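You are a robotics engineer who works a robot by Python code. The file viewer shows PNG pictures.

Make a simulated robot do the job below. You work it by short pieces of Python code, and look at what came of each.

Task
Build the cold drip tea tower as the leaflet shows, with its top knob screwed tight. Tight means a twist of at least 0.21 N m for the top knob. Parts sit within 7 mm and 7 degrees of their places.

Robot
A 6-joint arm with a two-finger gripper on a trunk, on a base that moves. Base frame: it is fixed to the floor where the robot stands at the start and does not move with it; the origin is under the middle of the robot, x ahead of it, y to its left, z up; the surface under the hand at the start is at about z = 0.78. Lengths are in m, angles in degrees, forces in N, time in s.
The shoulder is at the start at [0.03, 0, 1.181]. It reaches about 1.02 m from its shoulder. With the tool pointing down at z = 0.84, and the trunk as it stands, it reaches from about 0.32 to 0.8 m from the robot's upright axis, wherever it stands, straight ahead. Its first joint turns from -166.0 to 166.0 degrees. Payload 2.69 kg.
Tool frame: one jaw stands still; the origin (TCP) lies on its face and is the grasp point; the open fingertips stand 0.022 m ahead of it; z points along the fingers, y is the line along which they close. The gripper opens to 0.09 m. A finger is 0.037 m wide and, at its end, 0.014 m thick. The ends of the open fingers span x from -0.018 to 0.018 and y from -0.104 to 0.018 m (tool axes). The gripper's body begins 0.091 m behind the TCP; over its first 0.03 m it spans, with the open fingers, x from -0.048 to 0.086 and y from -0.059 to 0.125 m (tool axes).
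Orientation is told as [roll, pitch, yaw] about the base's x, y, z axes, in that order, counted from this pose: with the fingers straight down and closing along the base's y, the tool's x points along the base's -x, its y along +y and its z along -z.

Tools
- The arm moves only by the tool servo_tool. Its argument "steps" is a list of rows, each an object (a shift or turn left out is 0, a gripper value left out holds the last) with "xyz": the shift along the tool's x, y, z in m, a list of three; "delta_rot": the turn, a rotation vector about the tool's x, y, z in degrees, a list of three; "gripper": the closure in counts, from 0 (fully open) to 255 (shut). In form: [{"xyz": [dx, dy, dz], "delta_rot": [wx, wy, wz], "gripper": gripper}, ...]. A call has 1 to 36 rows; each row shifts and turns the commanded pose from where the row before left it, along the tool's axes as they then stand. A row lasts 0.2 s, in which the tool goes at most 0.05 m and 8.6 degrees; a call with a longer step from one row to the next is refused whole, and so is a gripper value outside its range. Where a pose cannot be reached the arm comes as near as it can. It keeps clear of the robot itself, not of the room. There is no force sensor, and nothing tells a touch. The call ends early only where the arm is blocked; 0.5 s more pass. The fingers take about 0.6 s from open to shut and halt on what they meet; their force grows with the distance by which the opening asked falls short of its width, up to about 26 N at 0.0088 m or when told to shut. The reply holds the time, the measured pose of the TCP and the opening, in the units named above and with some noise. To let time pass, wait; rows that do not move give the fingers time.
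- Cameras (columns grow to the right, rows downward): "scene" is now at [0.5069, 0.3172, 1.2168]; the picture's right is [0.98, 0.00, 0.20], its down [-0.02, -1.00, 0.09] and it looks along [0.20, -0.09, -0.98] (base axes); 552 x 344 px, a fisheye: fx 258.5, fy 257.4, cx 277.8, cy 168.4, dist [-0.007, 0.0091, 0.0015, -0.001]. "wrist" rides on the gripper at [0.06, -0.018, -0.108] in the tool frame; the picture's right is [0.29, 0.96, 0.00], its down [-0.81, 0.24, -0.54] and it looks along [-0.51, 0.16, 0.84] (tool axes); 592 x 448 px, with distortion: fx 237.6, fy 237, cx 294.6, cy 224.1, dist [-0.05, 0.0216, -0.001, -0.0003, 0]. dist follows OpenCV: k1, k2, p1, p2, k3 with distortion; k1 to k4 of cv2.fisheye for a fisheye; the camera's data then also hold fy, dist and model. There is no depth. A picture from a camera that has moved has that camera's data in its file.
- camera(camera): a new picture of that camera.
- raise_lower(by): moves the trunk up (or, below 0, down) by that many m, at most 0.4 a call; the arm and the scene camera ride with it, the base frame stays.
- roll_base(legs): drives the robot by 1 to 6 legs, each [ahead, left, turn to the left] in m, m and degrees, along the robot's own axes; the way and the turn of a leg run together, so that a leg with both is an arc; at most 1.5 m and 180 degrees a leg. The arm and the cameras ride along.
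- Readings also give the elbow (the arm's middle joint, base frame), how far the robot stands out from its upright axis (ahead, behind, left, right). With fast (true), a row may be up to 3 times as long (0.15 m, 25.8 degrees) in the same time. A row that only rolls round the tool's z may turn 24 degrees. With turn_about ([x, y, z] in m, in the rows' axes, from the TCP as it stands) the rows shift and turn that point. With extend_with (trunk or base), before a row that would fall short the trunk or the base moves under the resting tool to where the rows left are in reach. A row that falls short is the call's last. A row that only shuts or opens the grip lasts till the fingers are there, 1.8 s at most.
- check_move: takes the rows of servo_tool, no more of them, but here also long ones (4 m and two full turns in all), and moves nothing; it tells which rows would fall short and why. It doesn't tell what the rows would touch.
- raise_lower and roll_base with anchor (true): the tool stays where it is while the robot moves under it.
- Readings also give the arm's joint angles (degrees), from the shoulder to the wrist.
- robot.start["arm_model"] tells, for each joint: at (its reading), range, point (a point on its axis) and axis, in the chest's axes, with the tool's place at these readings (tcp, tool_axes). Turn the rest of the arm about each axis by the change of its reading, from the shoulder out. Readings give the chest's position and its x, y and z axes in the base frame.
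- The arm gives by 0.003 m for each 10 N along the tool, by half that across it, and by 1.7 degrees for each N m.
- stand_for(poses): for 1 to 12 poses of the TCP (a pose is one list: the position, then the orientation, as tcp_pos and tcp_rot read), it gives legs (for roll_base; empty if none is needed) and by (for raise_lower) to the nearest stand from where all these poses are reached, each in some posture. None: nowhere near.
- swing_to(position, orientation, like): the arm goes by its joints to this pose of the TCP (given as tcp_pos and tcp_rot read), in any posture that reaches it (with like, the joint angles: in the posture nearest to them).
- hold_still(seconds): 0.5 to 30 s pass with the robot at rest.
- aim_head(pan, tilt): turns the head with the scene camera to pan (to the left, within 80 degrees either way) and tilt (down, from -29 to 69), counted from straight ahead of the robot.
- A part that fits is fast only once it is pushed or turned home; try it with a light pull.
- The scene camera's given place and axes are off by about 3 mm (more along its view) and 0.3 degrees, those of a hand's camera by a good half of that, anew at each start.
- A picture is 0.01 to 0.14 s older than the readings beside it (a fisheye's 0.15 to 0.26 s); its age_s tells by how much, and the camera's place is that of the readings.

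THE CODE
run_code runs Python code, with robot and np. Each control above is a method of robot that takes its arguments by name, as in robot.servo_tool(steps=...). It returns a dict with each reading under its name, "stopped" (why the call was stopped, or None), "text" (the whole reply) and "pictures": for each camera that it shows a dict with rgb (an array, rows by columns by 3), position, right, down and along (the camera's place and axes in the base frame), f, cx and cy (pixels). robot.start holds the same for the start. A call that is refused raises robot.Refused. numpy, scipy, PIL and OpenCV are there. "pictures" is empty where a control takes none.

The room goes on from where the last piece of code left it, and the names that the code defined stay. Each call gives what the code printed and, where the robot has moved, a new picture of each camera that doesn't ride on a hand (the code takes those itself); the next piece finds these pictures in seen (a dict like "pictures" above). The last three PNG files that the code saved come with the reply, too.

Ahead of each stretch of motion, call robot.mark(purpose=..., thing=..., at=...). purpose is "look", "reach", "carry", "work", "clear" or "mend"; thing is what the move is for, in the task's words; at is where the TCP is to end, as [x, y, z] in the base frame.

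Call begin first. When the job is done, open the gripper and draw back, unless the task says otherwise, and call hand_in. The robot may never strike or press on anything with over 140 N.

Request:
begin()

```text
The code runs in /workdir/runs/start0.
t: 0.0
tcp_pos: [0.4878, 0.2105, 1.1435]
tcp_rot: [-0.1, 0.1, 0.0]
grip_width: 0.09
joint angles: [-24.7, 18.3, 0.0, 104.6, -0.1, 57.0, 24.7]
elbow: [0.1801, 0.068, 1.5545]
trunk travel left (down, up): [-0.25, 0.29]
robot x, y, heading: [-0.0007, -0.0003, -0.2]
stands out: [0.549, 0.27, 0.341, 0.27]
chest position: [0.0028, 0.0001, 1.1805]
chest axes: [[1.0, 0.0, -0.0025], [0.0, 1.0, -0.0009], [0.0025, 0.0009, 1.0]]
head pan, tilt: [-11.7, 4.9]
at 0 s; pictures: scene
```

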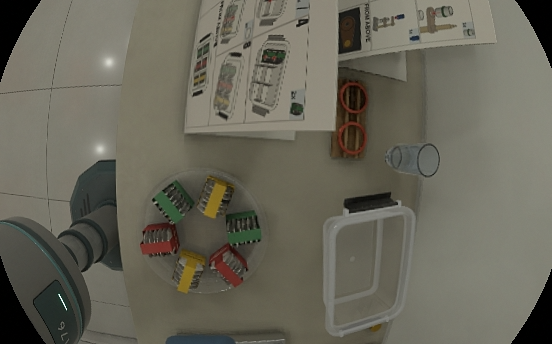

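```python
import numpy as np, cv2, json
from PIL import Image
for k,v in robot.start.items():
    if k!='pictures': print(k, ':', v)
for k,p in robot.start['pictures'].items():
    print(k, {a:b for a,b in p.items() if a!='rgb'})
def save(p,name,s=2):
    im=p['rgb'] if isinstance(p,dict) else p
    im=cv2.resize(np.ascontiguousarray(im),None,fx=s,fy=s,interpolation=cv2.INTER_CUBIC)
    Image.fromarray(im).save(name)
r=robot.camera(camera='wrist'); w0=r['pictures']['wrist']
print({a:b for a,b in w0.items() if a!='rgb'})
r=robot.camera(camera='scene'); s0=r['pictures']['scene']
print({a:b for a,b in s0.items() if a!='rgb'})
save(w0,'w0.png',2); save(s0,'s0.png',3)
```

```text
stopped : None
text : t: 0.0
tcp_pos: [0.4878, 0.2105, 1.1435]
tcp_rot: [-0.1, 0.1, 0.0]
grip_width: 0.09
joint angles: [-24.7, 18.3, 0.0, 104.6, -0.1, 57.0, 24.7]
elbow: [0.1801, 0.068, 1.5545]
trunk travel left (down, up): [-0.25, 0.29]
robot x, y, heading: [-0.0007, -0.0003, -0.2]
stands out: [0.549, 0.27, 0.341, 0.27]
chest position: [0.0028, 0.0001, 1.1805]
chest axes: [[1.0, 0.0, -0.0025], [0.0, 1.0, -0.0009], [0.0025, 0.0009, 1.0]]
head pan, tilt: [-11.7, 4.9]
t : 0.0
tcp_pos : [0.4878, 0.2105, 1.1435]
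tcp_rot : [-0.1, 0.1, 0.0]
grip_width : 0.09
joint angles : [-24.7, 18.3, 0.0, 104.6, -0.1, 57.0, 24.7]
elbow : [0.1801, 0.068, 1.5545]
trunk travel left (down, up) : [-0.25, 0.29]
robot x, y, heading : [-0.0007, -0.0003, -0.2]
stands out : [0.549, 0.27, 0.341, 0.27]
chest position : [0.0028, 0.0001, 1.1805]
chest axes : [[1.0, 0.0, -0.0025], [0.0, 1.0, -0.0009], [0.0025, 0.0009, 1.0]]
head pan, tilt : [-11.7, 4.9]
arm_model : {'at': [-24.65, 18.3, 0.0, 104.63, -0.05, 57.0, 24.68], 'range': [[-164.0, 164.0], [-84.0, 118.0], [0.0, 0.0], [2.0, 147.0], [-164.0, 164.0], [-115.0, 115.0], [-172.0, 172.0]], 'point': [[0.0275, -0.001, -0.1724], [0.027, -0.0011, 0.0007], [0.0615, 0.0147, 0.1164], [0.176, 0.0673, 0.3739], [0.287, 0.1182, 0.3423], [0.4815, 0.2075, 0.2045], [0.4818, 0.2076, 0.1345]], 'axis': [[0.0025, 0.0009, -1.0], [-0.4171, 0.9088, -0.0002], [0.0, 0.0, 0.0], [-0.4171, 0.9088, -0.0002], [0.7642, 0.3507, -0.5413], [-0.4176, 0.9086, -0.0009], [0.0041, 0.0009, -1.0]], 'slides': [False, False, False, False, False, False, False], 'tcp': [0.4825, 0.2077, -0.0335], 'tool_axes': [[-1.0, -0.0001, -0.0041], [-0.0001, 1.0, 0.0009], [0.0041, 0.0009, -1.0]]}
scene {'position': array([0.5069, 0.3172, 1.2168]), 'right': array([9.795e-01, 3.000e-04, 2.015e-01]), 'down': array([-0.0172, -0.9962,  0.0851]), 'along': array([ 0.2008, -0.0868, -0.9758]), 'f': 258.5, 'cx': 277.8, 'cy': 168.4, 'fy': 257.4, 'dist': array([-0.007 ,  0.0091,  0.0015, -0.001 ]), 'model': 'fisheye', 'age_s': 0.165}
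wrist {'position': array([0.4287, 0.1936, 1.2526]), 'right': array([-2.877e-01,  9.578e-01, -1.000e-04]), 'down': array([0.8091, 0.2431, 0.535 ]), 'along': array([ 0.5124,  0.1537, -0.8449]), 'f': 237.6, 'cx': 294.6, 'cy': 224.1, 'fy': 237.0, 'dist': array([-0.05  ,  0.0216, -0.001 , -0.0003,  0.    ]), 'model': 'radial', 'age_s': 0.05}
{'position': array([0.4287, 0.1936, 1.2526]), 'right': array([-2.877e-01,  9.578e-01, -1.000e-04]), 'down': array([0.8091, 0.2431, 0.535 ]), 'along': array([ 0.5124,  0.1537, -0.8449]), 'f': 237.6, 'cx': 294.6, 'cy': 224.1, 'fy': 237.0, 'dist': array([-0.05  ,  0.0216, -0.001 , -0.0003,  0.    ]), 'model': 'radial', 'age_s': 0.05}
{'position': array([0.5069, 0.3172, 1.2168]), 'right': array([9.795e-01, 3.000e-04, 2.015e-01]), 'down': array([-0.0172, -0.9962,  0.0851]), 'along': array([ 0.2008, -0.0868, -0.9758]), 'f': 258.5, 'cx': 277.8, 'cy': 168.4, 'fy': 257.4, 'dist': array([-0.007 ,  0.0091,  0.0015, -0.001 ]), 'model': 'fisheye', 'age_s': 0.165}
at 0 s; pictures: w0.png, s0.png
```

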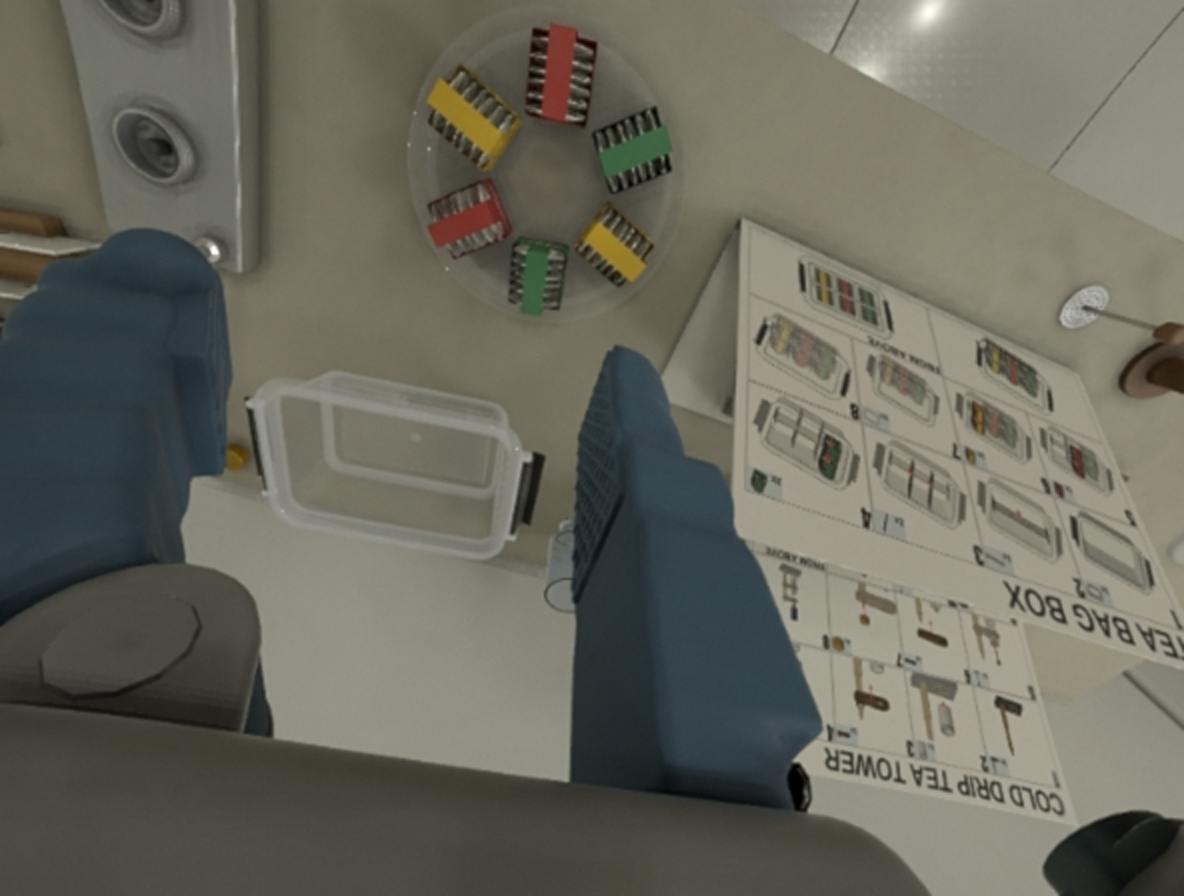

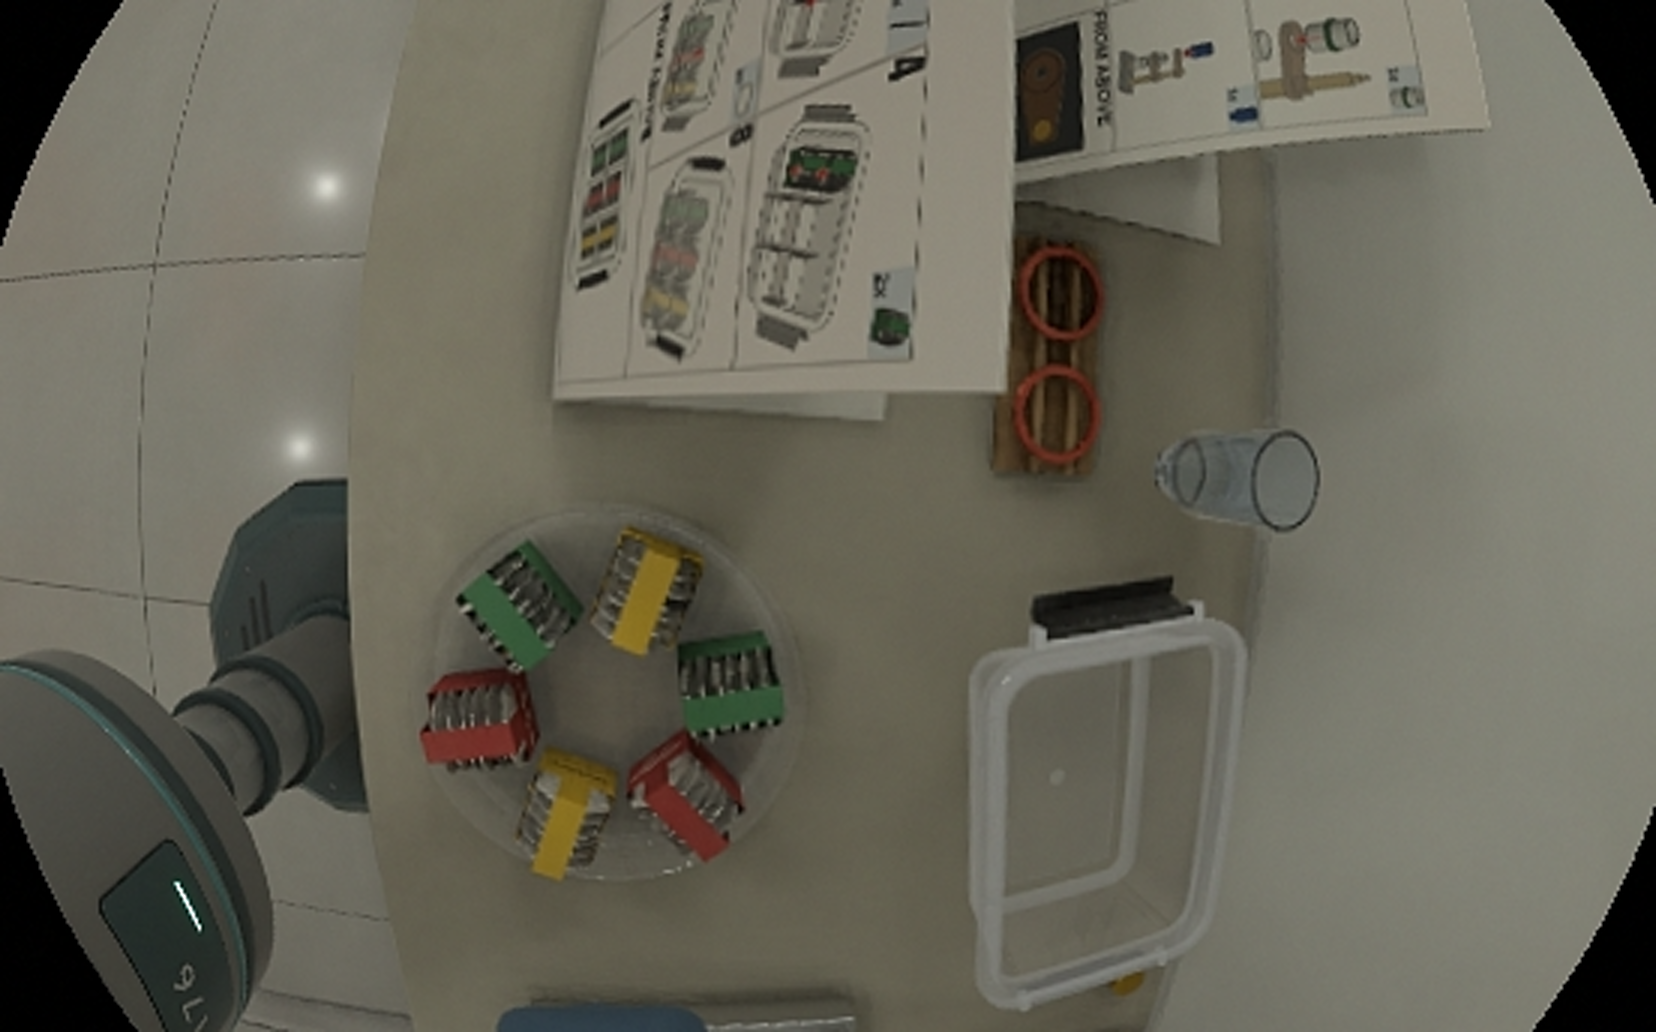

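```python
def proj(p,X):
    X=np.atleast_2d(np.array(X,float))-p['position']
    c=np.stack([X@p['right'],X@p['down'],X@p['along']],1)
    d=p['dist']
    if p['model']=='fisheye':
        r=np.hypot(c[:,0],c[:,1])+1e-12; th=np.arctan2(r,c[:,2])
        td=th*(1+d[0]*th**2+d[1]*th**4+d[2]*th**6+d[3]*th**8)
        x=c[:,0]/r*td; y=c[:,1]/r*td
    else:
        a=c[:,0]/c[:,2]; b=c[:,1]/c[:,2]; r2=a*a+b*b
        k=1+d[0]*r2+d[1]*r2**2+d[4]*r2**3
        x=a*k+2*d[2]*a*b+d[3]*(r2+2*a*a); y=b*k+d[2]*(r2+2*b*b)+2*d[3]*a*b
    return np.stack([p['f']*x+p['cx'],p['fy']*y+p['cy']],1)
def ray(p,uv):
    u,v=uv; x=(u-p['cx'])/p['f']; y=(v-p['cy'])/p['fy']; d=p['dist']
    if p['model']=='fisheye':
        td=np.hypot(x,y)+1e-12; th=td
        for i in range(30):
            th=td/(1+d[0]*th**2+d[1]*th**4+d[2]*th**6+d[3]*th**8)
        c=np.array([x/td*np.sin(th),y/td*np.sin(th),np.cos(th)])
    else:
        a,b=x,y
        for i in range(50):
            r2=a*a+b*b;k=1+d[0]*r2+d[1]*r2**2+d[4]*r2**3
            a=(x-(2*d[2]*a*b+d[3]*(r2+2*a*a)))/k; b=(y-(d[2]*(r2+2*b*b)+2*d[3]*a*b))/k
        c=np.array([a,b,1.]);c/=np.linalg.norm(c)
    v=c[0]*p['right']+c[1]*p['down']+c[2]*p['along']
    return v/np.linalg.norm(v)
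def onz(p,uv,z):
    d=ray(p,uv); t=(z-p['position'][2])/d[2]; return p['position']+t*d
def tri(obs):
    A=np.zeros((3,3));b=np.zeros(3)
    for p,uv in obs:
        d=ray(p,uv);M=np.eye(3)-np.outer(d,d);A+=M;b+=M@p['position']
    X=np.linalg.solve(A,b)
    return X,[np.round(proj(p,X)[0]-uv,1) for p,uv in obs]
def us(uv,s): return ((uv[0]+.5)/s-.5,(uv[1]+.5)/s-.5)
np.set_printoptions(precision=4,suppress=True)
for nm,uv in [('tea leaflet corner',(740,220)),('disc',(1085,307)),('brown base',(1150,370)),('metal tray corner',(255,270))]:
    print(nm,onz(w0,us(uv,2),0.78))
for nm,uv in [('edge',(350,400)),('wall',(1275,400)),('leaf',(555,402))]:
    print(nm,onz(s0,us(uv,3),0.78))
robot.mark(purpose='look',thing='leaflet and tower parts',at=[0.4878,0.2105,1.1435])
r=robot.aim_head(pan=-5,tilt=-29)
print(r['text'])
s1=robot.camera(camera='scene')['pictures']['scene']
print({a:b for a,b in s1.items() if a!='rgb'})
save(s1,'s1.png',3)
```

```text
tea leaflet corner [0.4392 0.3397 0.78  ]
disc [0.4079 0.7123 0.78  ]
brown base [0.4423 0.837  0.78  ]
metal tray corner [ 0.6123 -0.0897  0.78  ]
edge [0.3111 0.3451 0.78  ]
wall [0.9311 0.3521 0.78  ]
leaf [0.4377 0.3396 0.78  ]
t: 1.4
tcp_pos: [0.488, 0.2106, 1.1431]
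tcp_rot: [-0.1, 0.1, 0.0]
grip_width: 0.09
joint angles: [-24.7, 18.4, 0.0, 104.6, -0.1, 57.1, 24.7]
elbow: [0.1801, 0.068, 1.5545]
trunk travel left (down, up): [-0.25, 0.29]
robot x, y, heading: [-0.0007, -0.0003, -0.2]
stands out: [0.548, 0.27, 0.387, 0.27]
chest position: [0.0029, 0.0002, 1.1805]
chest axes: [[1.0, 0.0, -0.0025], [0.0, 1.0, -0.001], [0.0025, 0.001, 1.0]]
head pan, tilt: [-5.0, -28.7]
{'position': array([0.4945, 0.3653, 1.2394]), 'right': array([0.9963, 0.0003, 0.0859]), 'down': array([ 0.0413, -0.8783, -0.4764]), 'along': array([ 0.0753,  0.4782, -0.875 ]), 'f': 258.5, 'cx': 277.8, 'cy': 168.4, 'fy': 257.4, 'dist': array([-0.007 ,  0.0091,  0.0015, -0.001 ]), 'model': 'fisheye', 'age_s': 0.187}
at 1 s; pictures: scene, s1.png
```

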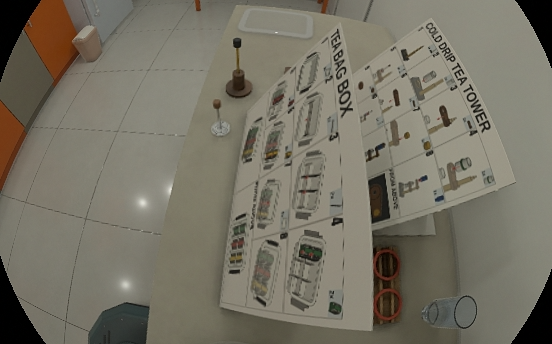

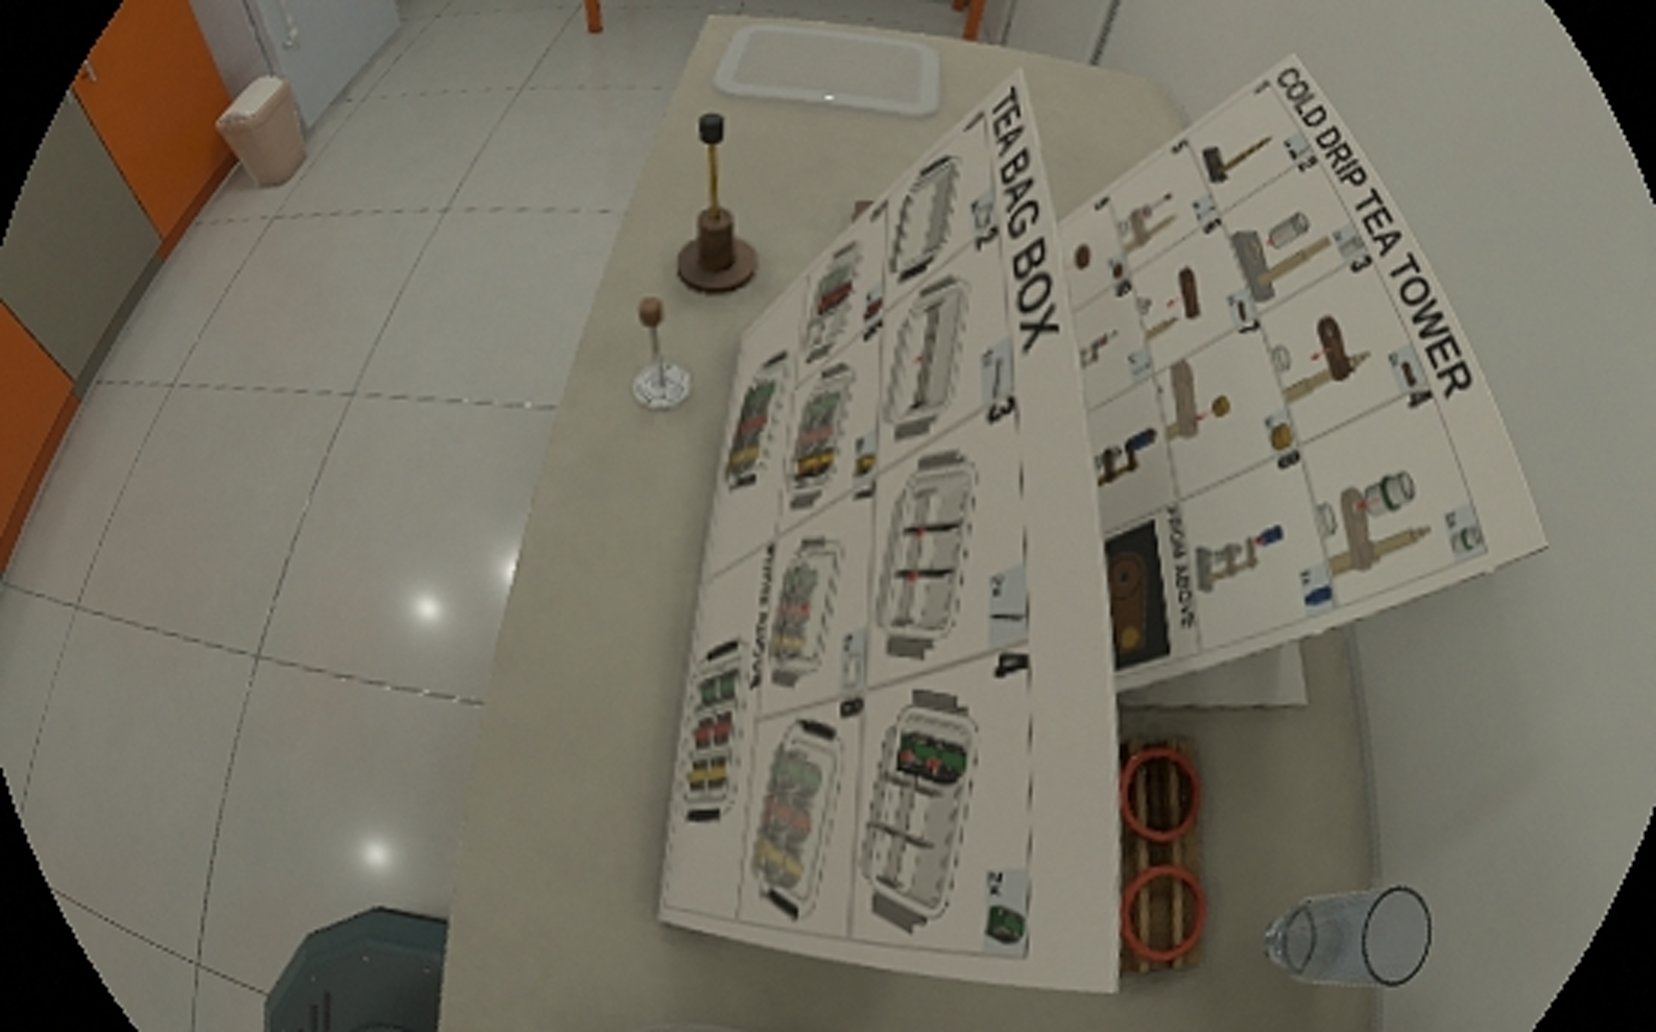

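```python
r=robot.aim_head(pan=-8,tilt=50)
print(r['text'])
s2=robot.camera(camera='scene')['pictures']['scene']
print({a:b for a,b in s2.items() if a!='rgb'})
save(s2,'s2.png',3)
```

```text
t: 3.3
tcp_pos: [0.488, 0.2106, 1.1431]
tcp_rot: [-0.1, 0.1, 0.0]
grip_width: 0.09
joint angles: [-24.7, 18.4, 0.0, 104.6, -0.1, 57.1, 24.7]
elbow: [0.1801, 0.068, 1.5545]
trunk travel left (down, up): [-0.25, 0.29]
robot x, y, heading: [-0.0007, -0.0003, -0.2]
stands out: [0.548, 0.27, 0.317, 0.27]
chest position: [0.0029, 0.0001, 1.1805]
chest axes: [[1.0, 0.0, -0.0025], [0.0, 1.0, -0.001], [0.0025, 0.001, 1.0]]
head pan, tilt: [-8.1, 49.9]
{'position': array([0.4995, 0.2474, 1.2301]), 'right': array([0.9903, 0.0004, 0.1388]), 'down': array([-0.1061, -0.6424,  0.759 ]), 'along': array([ 0.0894, -0.7664, -0.6361]), 'f': 258.5, 'cx': 277.8, 'cy': 168.4, 'fy': 257.4, 'dist': array([-0.007 ,  0.0091,  0.0015, -0.001 ]), 'model': 'fisheye', 'age_s': 0.172}
at 3 s; pictures: scene, s2.png
```

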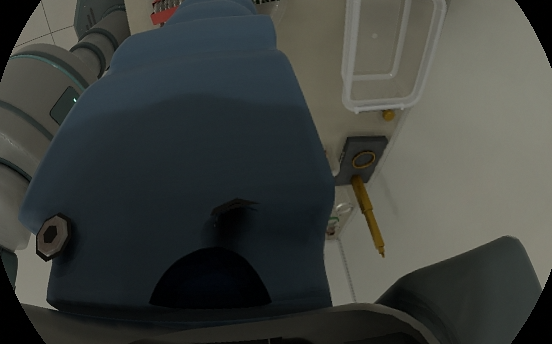

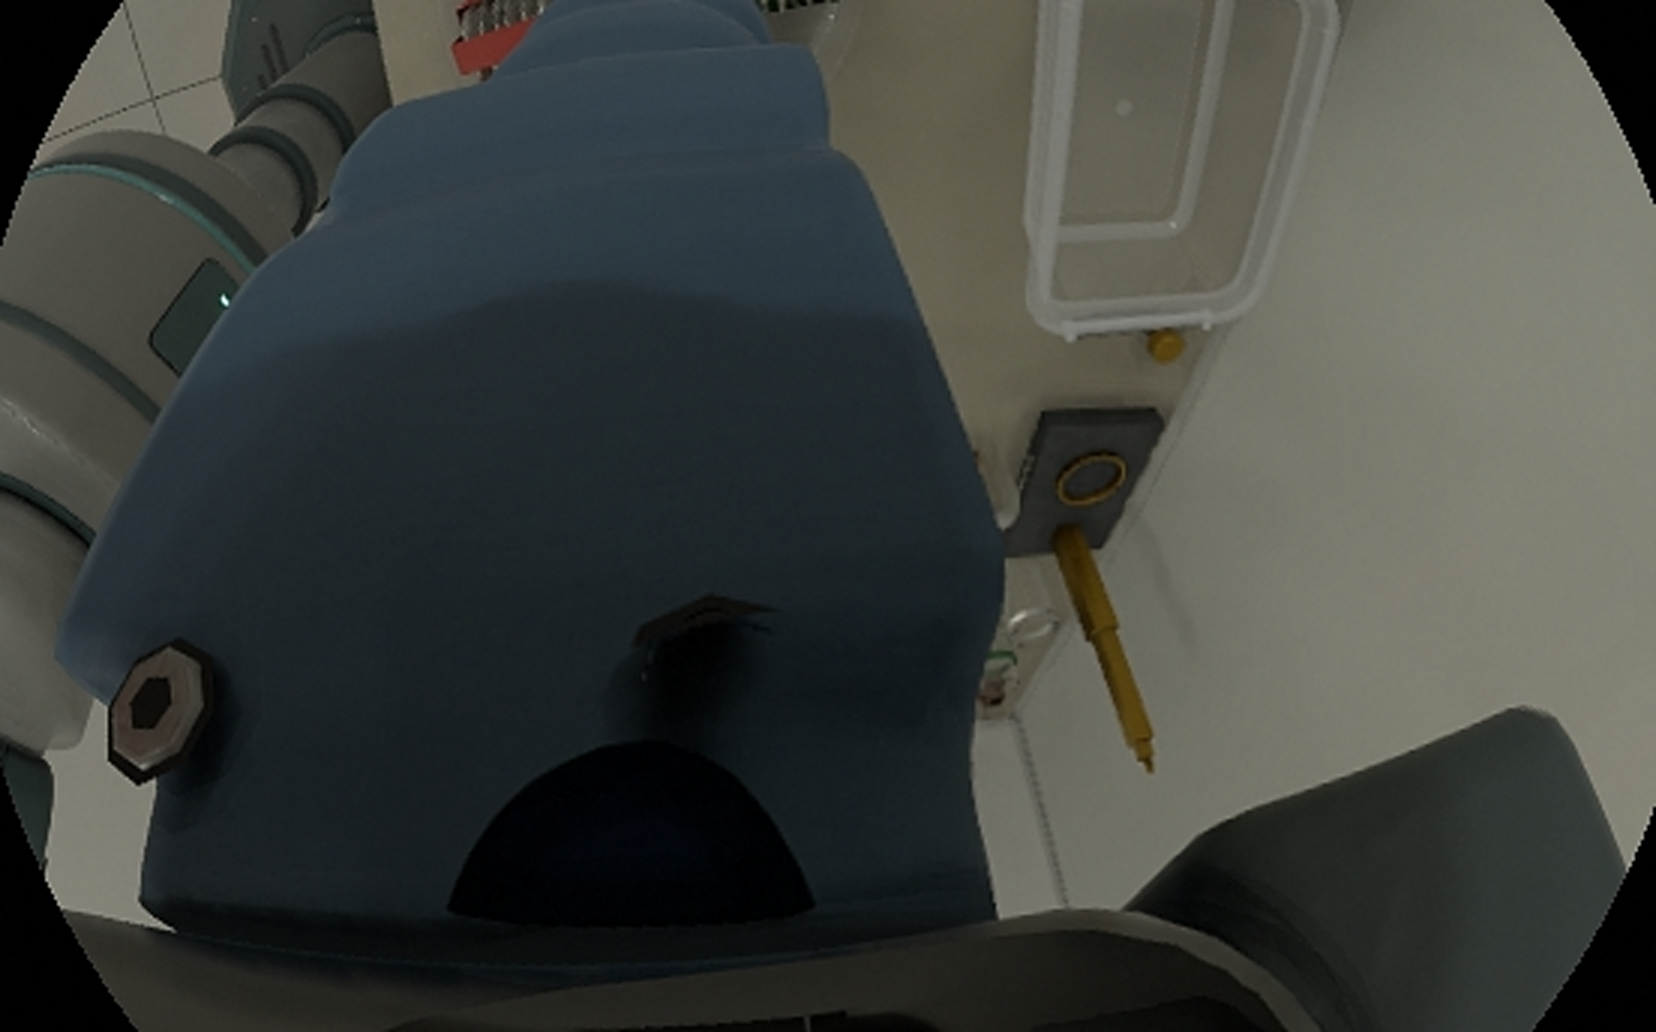

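```python
print('tower base corners',[onz(s2,us(uv,3),0.80) for uv in [(1043,410),(1155,408),(1100,548)]])
print('ring',onz(s2,us((1091,479),3),0.80),'post',onz(s2,us((1068,540),3),0.80),'knob',onz(s2,us((1165,345),3),0.80))
print('tea leaf top right',tri([(s0,us((1006,390),3)),(s1,us((1117,991),3)),(w0,us((733,538),2))]))
print('tea leaf top right',tri([(s0,us((1006,390),3)),(s1,us((1117,991),3))]))
print('tea leaf bottom right',tri([(s0,us((555,402),3)),(s1,us((660,920),3)),(w0,us((740,220),2))]))
print('tower leaf top right',tri([(s0,us((1489,127),3)),(s1,us((1546,546),3))]))
print('tower leaf top left',tri([(w0,us((1077,823),2)),(s1,us((1292,54),3))]))
print('lid rod top',tri([(w0,us((1085,307),2)),(s1,us((661,385),3))]))
print('lid',onz(s1,us((716,268),3),0.79),'disc',onz(s1,us((661,385),3),0.785))
print('rings',onz(s0,us((1060,293),3),0.82),onz(s0,us((1057,413),3),0.82),'glass',onz(s0,us((1185,470),3),0.78))
print('table end',onz(s1,us((708,16),3),0.78))
```

```text
tower base corners [array([ 0.7332, -0.1757,  0.8   ]), array([ 0.8429, -0.1833,  0.8   ]), array([ 0.8453, -0.3875,  0.8   ])]
ring [ 0.8023 -0.2711  0.8   ] post [ 0.8018 -0.3649  0.8   ] knob [ 0.8297 -0.1117  0.8   ]
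tea leaf top right (array([0.5865, 0.3309, 1.0439]), [array([ 2. , -1.9]), array([2.8, 2.4]), array([ 1.4, -2.9])])
tea leaf top right (array([0.592 , 0.3306, 1.0275]), [array([-0.4,  0. ]), array([ 0.3, -0. ])])
tea leaf bottom right (array([0.437 , 0.3417, 0.7755]), [array([-0., -1.]), array([1.3, 1.4]), array([ 0.8, -1.2])])
tower leaf top right (array([0.8626, 0.4758, 1.0265]), [array([0., 0.]), array([-0., -0.])])
tower leaf top left (array([0.8856, 0.914 , 1.0324]), [array([ 0.3, -1.4]), array([ 1.1, -0.3])])
lid rod top (array([0.4068, 0.7093, 0.7839]), [array([ 1.1, -0.4]), array([0.5, 0.4])])
lid [0.4355 0.83   0.79  ] disc [0.4056 0.7095 0.785 ]
rings [0.7214 0.4036 0.82  ] [0.7183 0.3333 0.82  ] glass [0.8428 0.2992 0.78  ]
table end [0.3691 1.3364 0.78  ]
at 3 s; pictures: none, as the robot has not moved
```

```python
for d in [[0,0.1,0],[0,0.3,0],[0,-0.3,0],[0,0.05,-0.1],[0,0,0.25]]:
    r=robot.check_move(steps=[{'xyz':d}]); print(d,r['text'])
def rect(p,O,U,V,W,H):
    u,v=np.meshgrid(np.linspace(0,1,W),np.linspace(0,1,H))
    X=np.array(O)+u.reshape(-1,1)*np.array(U)+v.reshape(-1,1)*np.array(V)
    q=proj(p,X).astype(np.float32)
    return cv2.remap(np.ascontiguousarray(p['rgb']),q[:,0].reshape(H,W),q[:,1].reshape(H,W),cv2.INTER_CUBIC)
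TL=np.array([0.8856,0.914,1.03]);TR=np.array([0.8626,0.4758,1.028]);V=np.array([-0.15,0.008,-0.25])
a=rect(s1,TL,TR-TL,V,1320,880); b=rect(w0,TL,TR-TL,V,1320,880)
Image.fromarray(a).save('a.png');Image.fromarray(b).save('b.png')
```

```text
[0, 0.1, 0] every row is in reach
[0, 0.3, 0] every row is in reach
[0, -0.3, 0] every row is in reach
[0, 0.05, -0.1] every row is in reach
[0, 0, 0.25] every row is in reach
at 3 s; pictures: scene, a.png, b.png
```

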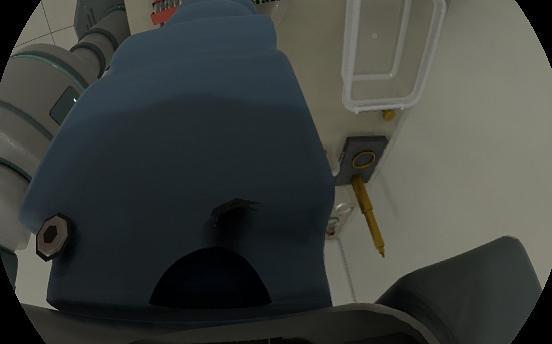

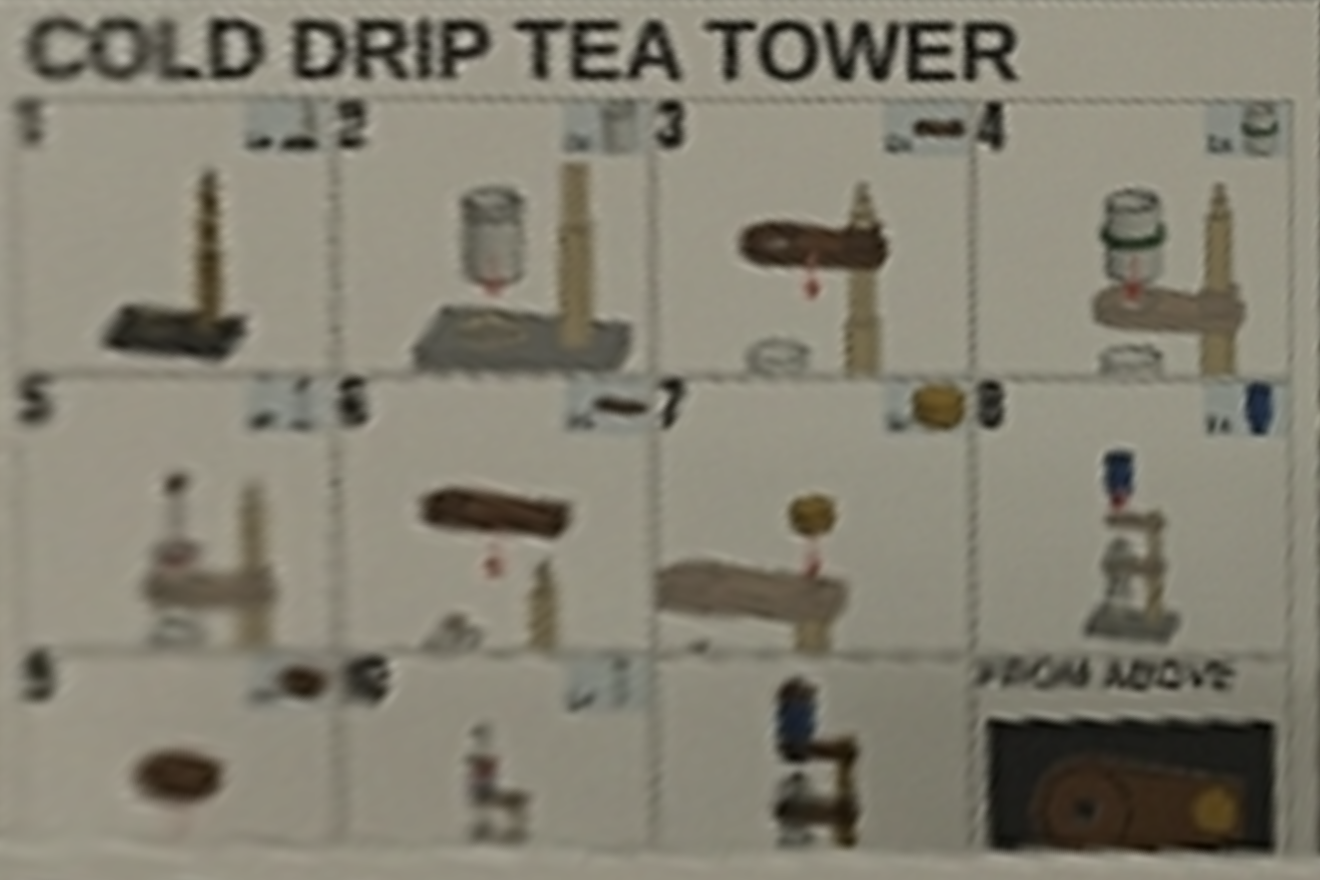

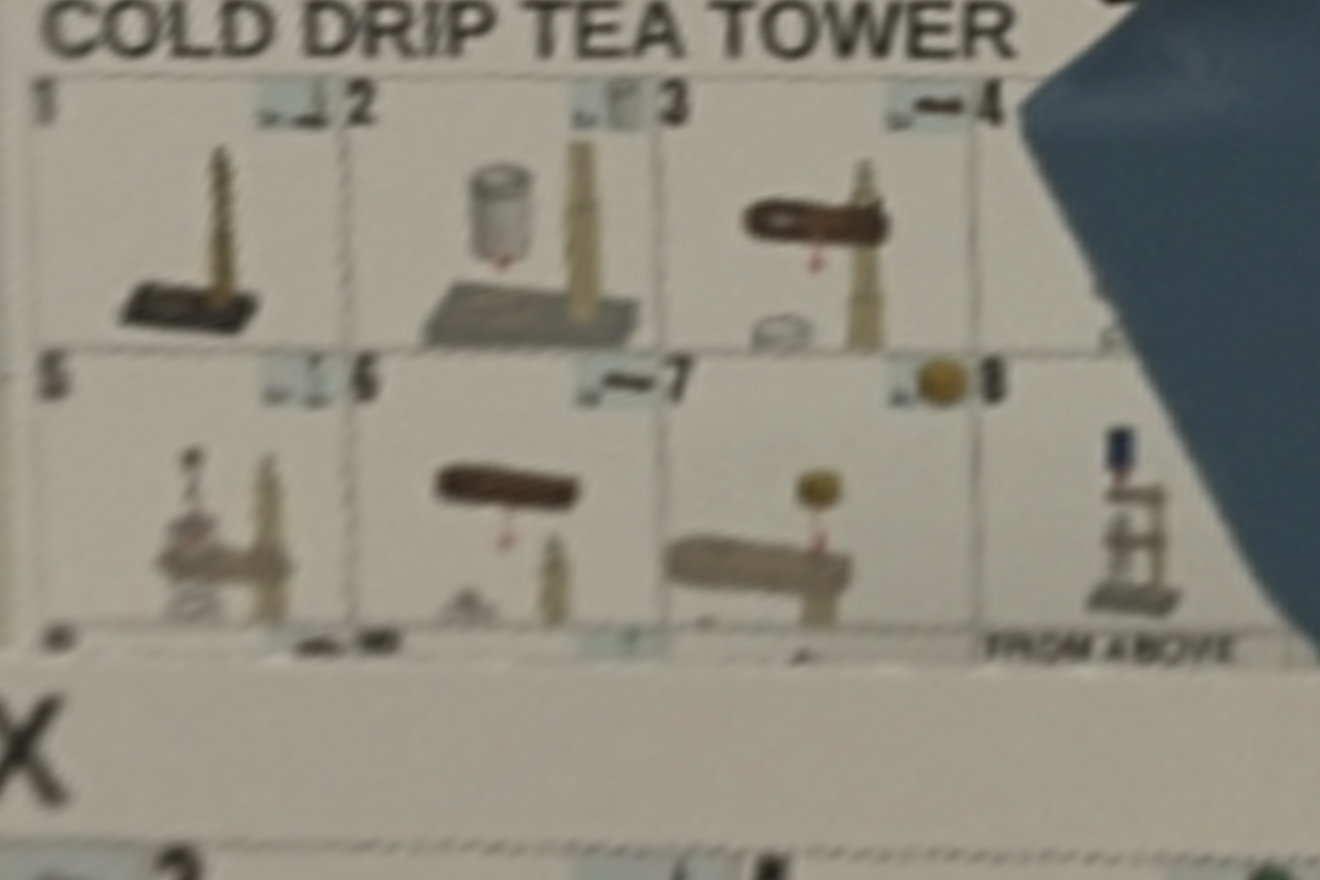

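```python
for nm,uv,z in [('carafe top',(1035,625),0.86),('carafe top',(1035,625),0.78),('green',(995,660),0.83),('brown',(992,698),0.78),('table end',(1010,715),0.78)]:
    print(nm,onz(s2,us(uv,3),z))
for nm,uv,z in [('tray c1',(255,270),0.79),('tray',(255,5),0.79),('tray',(105,230),0.79),('hole',(152,145),0.79),('brown',(60,222),0.8),('brown2',(50,265),0.8)]:
    print(nm,onz(w0,us(uv,2),z))
def crop(p,box,name,s=6,g=1.0):
    x0,y0,x1,y1=box
    im=p['rgb'][y0:y1,x0:x1].astype(np.float32)*g
    im=cv2.resize(im,None,fx=s,fy=s,interpolation=cv2.INTER_CUBIC)
    Image.fromarray(np.clip(im,0,255).astype(np.uint8)).save(name)
crop(s2,(310,90,420,270),'a.png',6,1.6)
crop(w0,(0,0,160,260),'b.png',4,1.4)
```

```text
carafe top [ 0.7601 -0.4241  0.86  ]
carafe top [ 0.8164 -0.5693  0.78  ]
green [ 0.7468 -0.5493  0.83  ]
brown [ 0.7956 -0.7718  0.78  ]
table end [ 0.8393 -0.8494  0.78  ]
tray c1 [ 0.6084 -0.0837  0.79  ]
tray [ 0.4098 -0.069   0.79  ]
tray [ 0.6105 -0.2129  0.79  ]
hole [ 0.5266 -0.159   0.79  ]
brown [ 0.611  -0.2395  0.8   ]
brown2 [ 0.6545 -0.2594  0.8   ]
at 3 s; pictures: a.png, b.png
```

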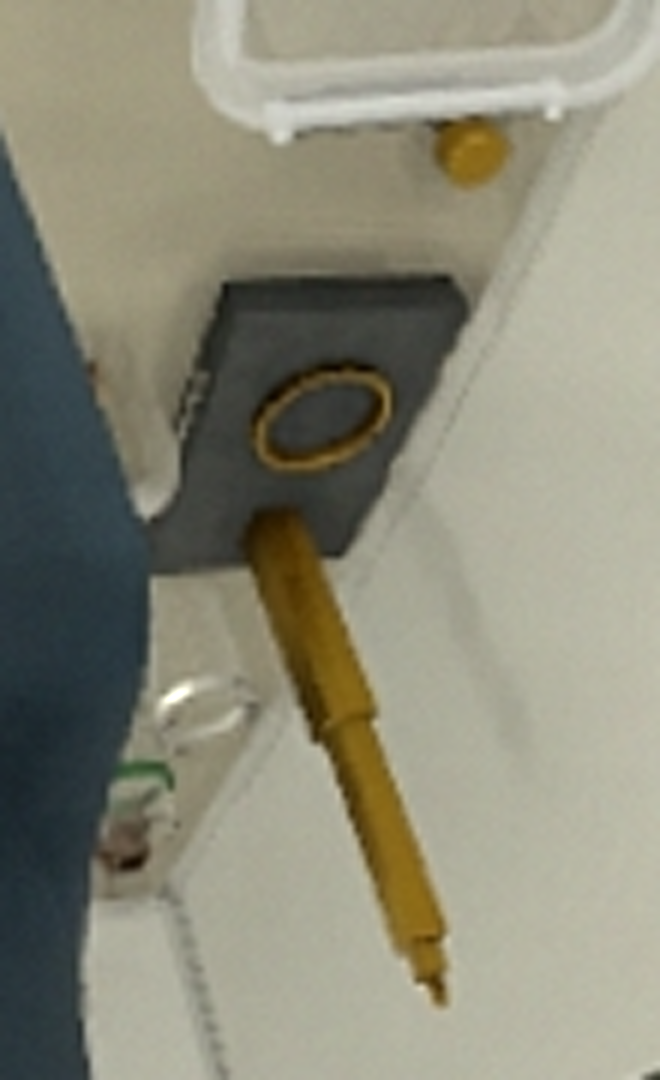

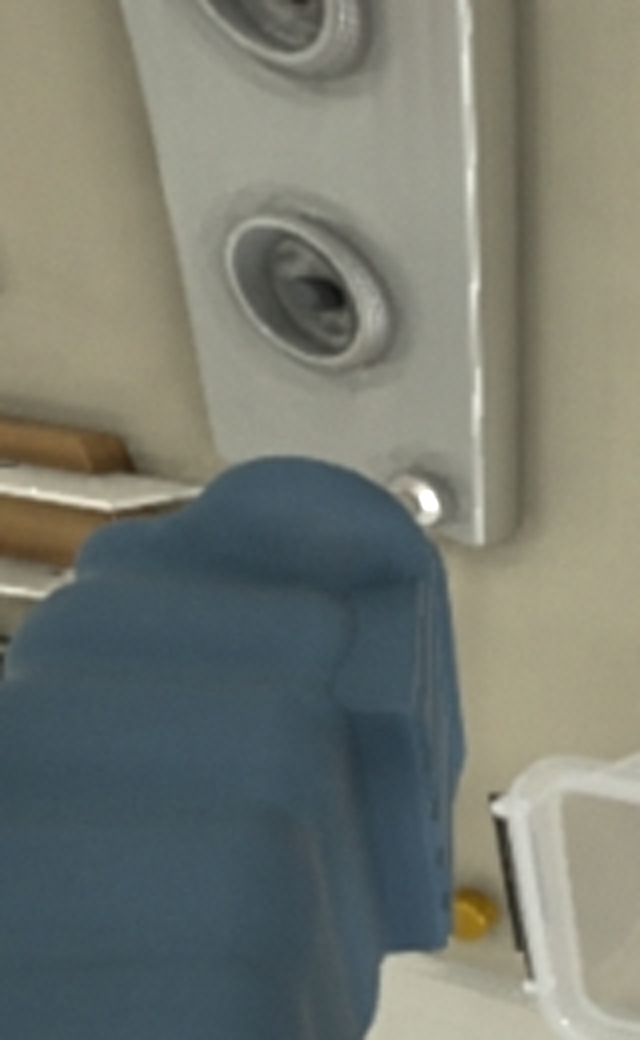

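```python
print(onz(s0,us((330,1005),3),0.0),onz(s0,us((330,912),3),0.0))
robot.mark(purpose='reach',thing='carafe',at=[0.488,-0.19,1.143])
r=robot.aim_head(pan=-20,tilt=10)
r=robot.roll_base(legs=[[0,-0.40,0]])
print(r['text'])
def snap():
    w=robot.camera(camera='wrist')['pictures']['wrist']; s=robot.camera(camera='scene')['pictures']['scene']
    return w,s
w3,s3=snap()
print(s3['position'],w3['position'])
def saveg(p,name,s=2,g=1.3):
    crop(p,(0,0,p['rgb'].shape[1],p['rgb'].shape[0]),name,s,g)
saveg(w3,'a.png',2);saveg(s3,'b.png',3)
```

```text
[-0.3012 -0.8066  0.    ] [-0.2241 -0.5539  0.    ]
t: 7.4
tcp_pos: [0.4884, -0.1914, 1.1427]
tcp_rot: [-0.2, 0.2, -0.3]
grip_width: 0.09
joint angles: [-24.7, 18.4, 0.0, 104.6, -0.1, 57.0, 24.7]
elbow: [0.1803, -0.3313, 1.5544]
trunk travel left (down, up): [-0.25, 0.29]
robot x, y, heading: [0.0019, -0.3997, -0.0]
stands out: [0.559, 0.27, 0.332, 0.27]
chest position: [0.0032, -0.3984, 1.1813]
chest axes: [[1.0, -0.005, -0.0025], [0.005, 1.0, -0.0013], [0.0025, 0.0013, 1.0]]
head pan, tilt: [-20.0, 10.1]
[ 0.5211 -0.093   1.2187] [ 0.4295 -0.2089  1.252 ]
at 7 s; pictures: scene, a.png, b.png
```

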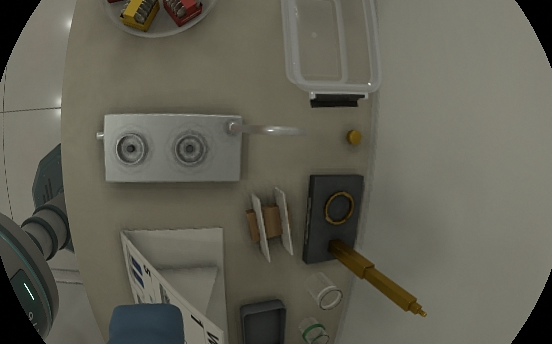

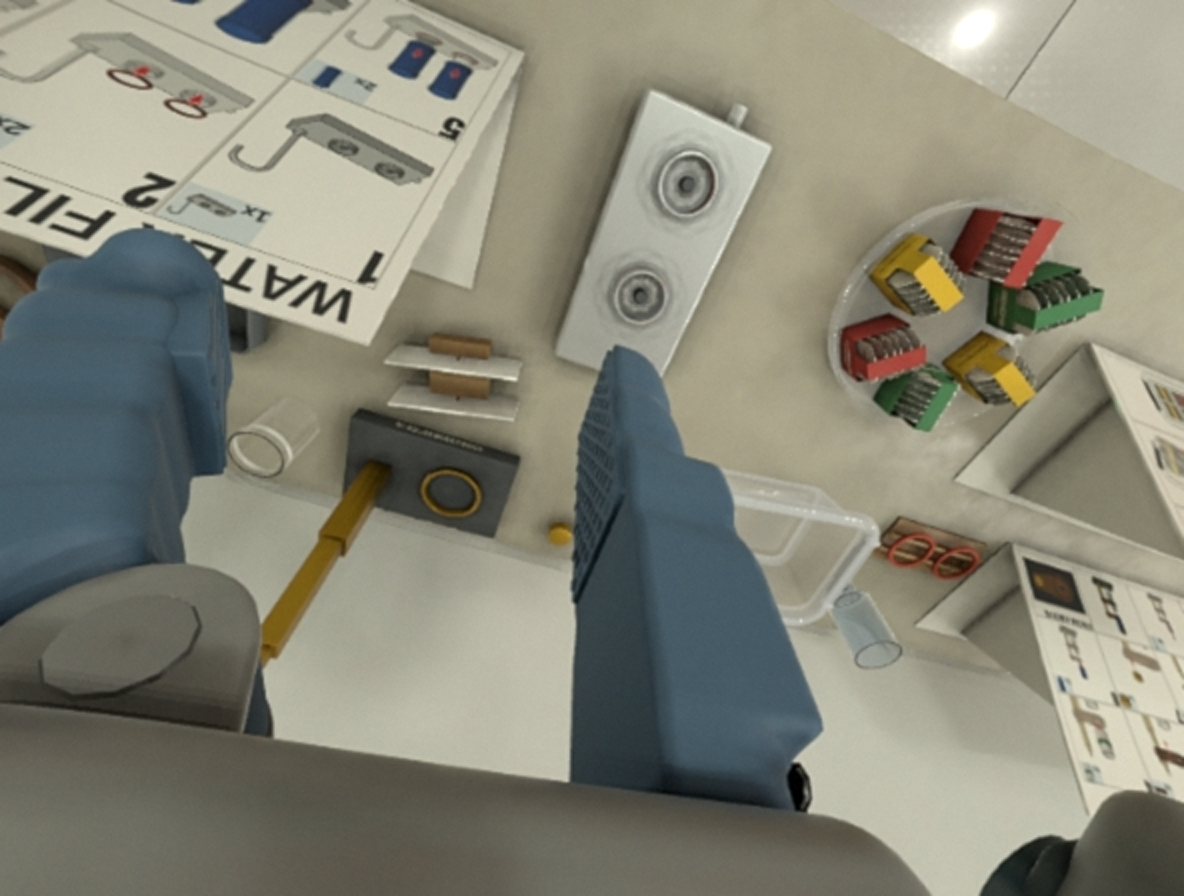

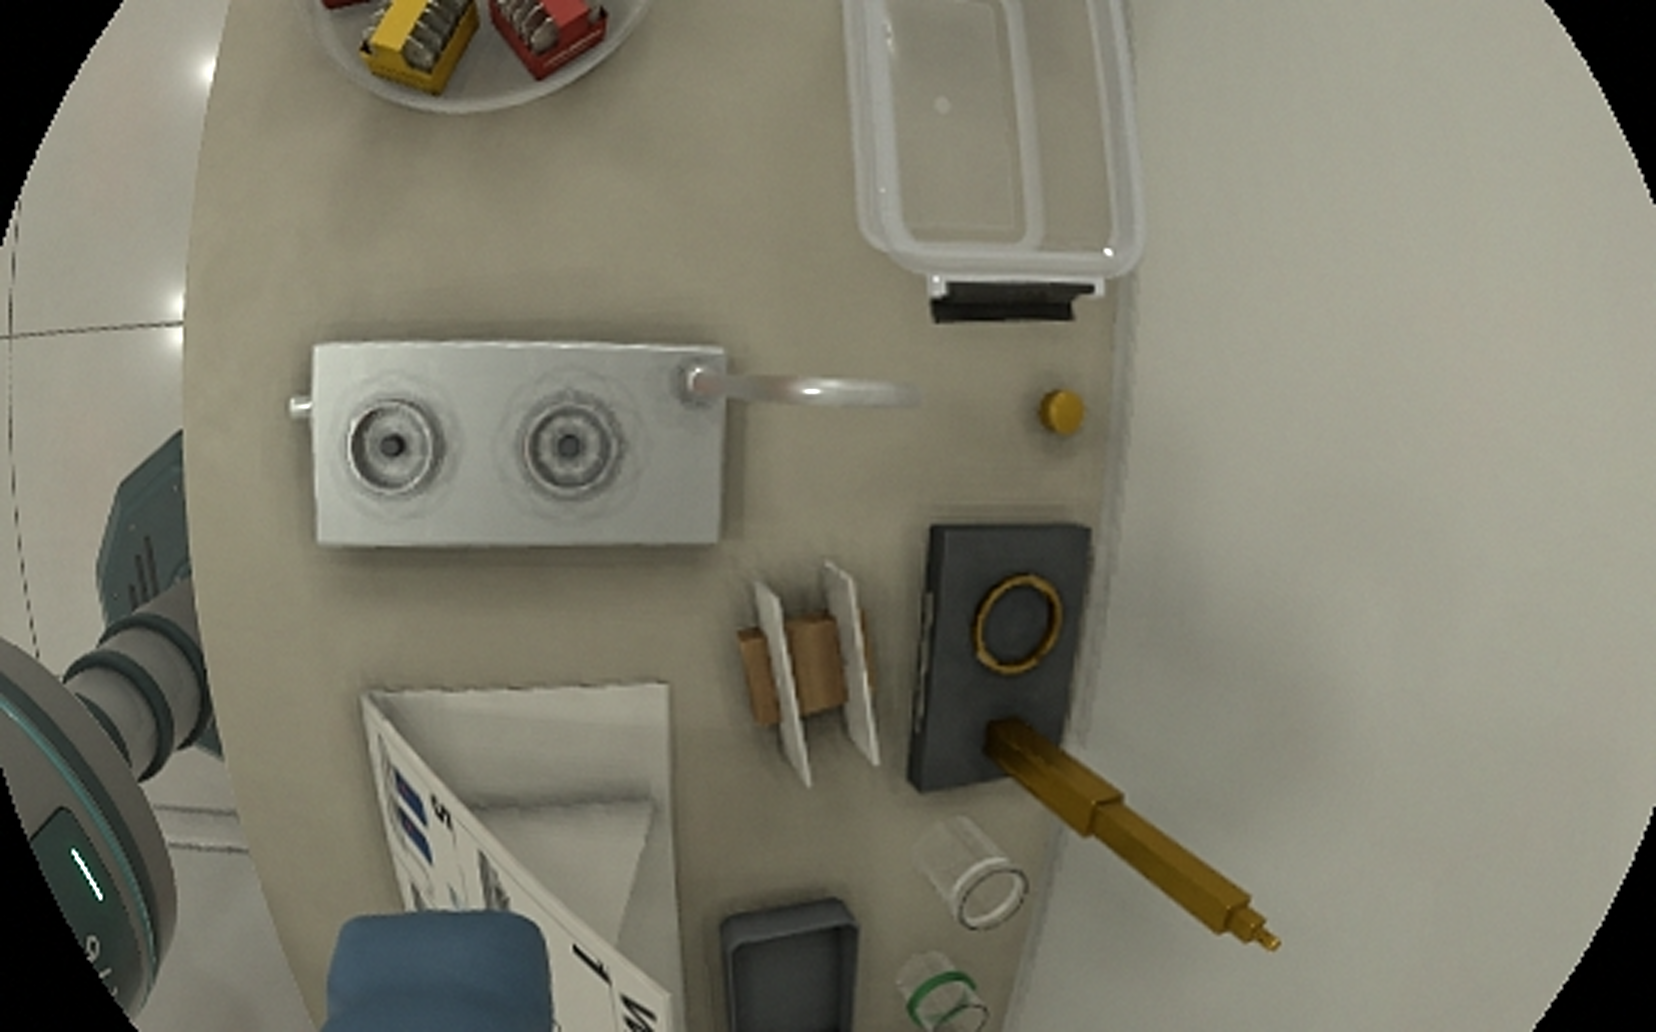

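```python
def T(nm,*obs):
    X,e=tri([(p,us(uv,s)) for p,uv,s in obs]); print(nm,X,[list(x) for x in e]); return X
T('post tip',(s2,(1151,772),3),(s3,(1277,945),3))
T('ring',(s2,(1091,479),3),(s3,(1018,623),3),(w3,(451,492),2))
T('knob top',(s2,(1166,348),3),(s3,(1065,412),3),(w3,(560,535),2))
T('carafe rim',(s2,(1035,625),3),(s3,(992,895),3),(w3,(256,451),2))
T('leaf3 top corner',(s3,(668,995),3),(w3,(370,345),2))
T('leaf3 bottom corner',(s3,(362,695),3),(w3,(523,52),2))
T('base corner',(s3,(1091,527),3),(w3,(494,537),2))
T('base corner',(s3,(945,530),3),(w3,(519,459),2))
T('base corner',(s3,(921,792),3),(w3,(352,417),2))
T('divider corner',(s3,(809,785),3),(w3,(385,361),2))
T('divider corner',(s3,(878,765),3),(w3,(388,405),2))
T('tank rim',(s0,(1285,480),3),(s1,(1397,935),3),(w3,(877,654),2))
print('faucet base',onz(s3,us((695,382),3),0.82))
print('wall',onz(s3,us((1125,400),3),0.78),onz(s3,us((1020,1000),3),0.78),onz(w3,us((530,560),2),0.78))
print('floor line',onz(s3,us((200,812),3),0.0),onz(s3,us((200,848),3),0.0))
print('tray',onz(s3,us((725,930),3),0.8),onz(s3,us((855,915),3),0.8))
```

```text
post tip [ 0.7894 -0.3411  1.0662] [[np.float64(0.3), np.float64(0.3)], [np.float64(-0.8), np.float64(-0.2)]]
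ring [ 0.8026 -0.2665  0.8041] [[np.float64(0.9), np.float64(-0.0)], [np.float64(0.3), np.float64(2.1)], [np.float64(1.8), np.float64(-1.1)]]
knob top [ 0.8431 -0.1241  0.7907] [[np.float64(1.2), np.float64(0.4)], [np.float64(0.3), np.float64(1.4)], [np.float64(1.3), np.float64(-1.3)]]
carafe rim [ 0.7807 -0.469   0.8359] [[np.float64(0.9), np.float64(0.0)], [np.float64(0.1), np.float64(1.8)], [np.float64(2.1), np.float64(-1.5)]]
leaf3 top corner [ 0.5329 -0.2869  1.0333] [[np.float64(2.4), np.float64(1.5)], [np.float64(2.0), np.float64(-2.1)]]
leaf3 bottom corner [ 0.3758 -0.2808  0.7613] [[np.float64(0.5), np.float64(0.3)], [np.float64(0.6), np.float64(-0.6)]]
base corner [ 0.8788 -0.2069  0.7844] [[np.float64(1.3), np.float64(0.7)], [np.float64(0.7), np.float64(-1.0)]]
base corner [ 0.7628 -0.2016  0.7675] [[np.float64(-0.0), np.float64(-0.0)], [np.float64(0.0), np.float64(-0.0)]]
base corner [ 0.7461 -0.3935  0.7842] [[np.float64(1.2), np.float64(0.7)], [np.float64(0.9), np.float64(-1.0)]]
divider corner [ 0.6533 -0.3526  0.8104] [[np.float64(1.4), np.float64(0.9)], [np.float64(1.1), np.float64(-1.2)]]
divider corner [ 0.6991 -0.3448  0.8148] [[np.float64(1.6), np.float64(1.0)], [np.float64(1.2), np.float64(-1.3)]]
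tank rim [0.8425 0.2991 0.8852] [[np.float64(1.6), np.float64(-0.5)], [np.float64(1.2), np.float64(0.4)], [np.float64(0.2), np.float64(-2.0)]]
faucet base [ 0.5886 -0.0994  0.82  ]
wall [ 0.9064 -0.1129  0.78  ] [ 0.8671 -0.675   0.78  ] [ 0.9155 -0.1525  0.78  ]
floor line [-0.2622 -0.8129  0.    ] [-0.2926 -0.893   0.    ]
tray [ 0.5902 -0.4681  0.8   ] [ 0.6868 -0.4797  0.8   ]
at 7 s; pictures: none, as the robot has not moved
```

```python
from scipy.spatial.transform import Rotation as Rot, Slerp
R0=np.diag([-1.,1,-1])
def RM(rpy): return Rot.from_euler('xyz',rpy,degrees=True).as_matrix()@R0
def RPY(R): return Rot.from_matrix(R@R0).as_euler('xyz',degrees=True)
print('edge',onz(s3,us((183,330),3),0.78),onz(s3,us((235,800),3),0.78),onz(s3,us((222,30),3),0.78))
for P in [[[0.80,-0.265,0.85,0,0,0],[0.775,-0.465,0.84,0,0,90]],[[0.80,-0.265,0.85,0,0,0],[0.8,-0.265,1.33,0,0,0]],[[0.88,-0.265,0.85,0,0,0]],[[0.95,-0.265,0.95,0,0,0]],[[1.1,-0.265,0.95,0,0,0]]]:
    try:
        r=robot.stand_for(poses=P); print(P,r['text'])
    except Exception as e: print(e)
```

```text
edge [ 0.2891 -0.0507  0.78  ] [ 0.2706 -0.3428  0.78  ] [0.2998 0.1314 0.78  ]
[[0.8, -0.265, 0.85, 0, 0, 0], [0.775, -0.465, 0.84, 0, 0, 90]] legs: [[0.15, 0.0, 0.0]]
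by: 0.1
[[0.8, -0.265, 0.85, 0, 0, 0], [0.8, -0.265, 1.33, 0, 0, 0]] legs: [[0.15, 0.075, 0.0]]
by: 0.1
[[0.88, -0.265, 0.85, 0, 0, 0]] legs: [[0.15, 0.075, 0.0]]
by: 0.1
[[0.95, -0.265, 0.95, 0, 0, 0]] legs: None
by: None
[[1.1, -0.265, 0.95, 0, 0, 0]] legs: None
by: None
at 7 s; pictures: scene
```

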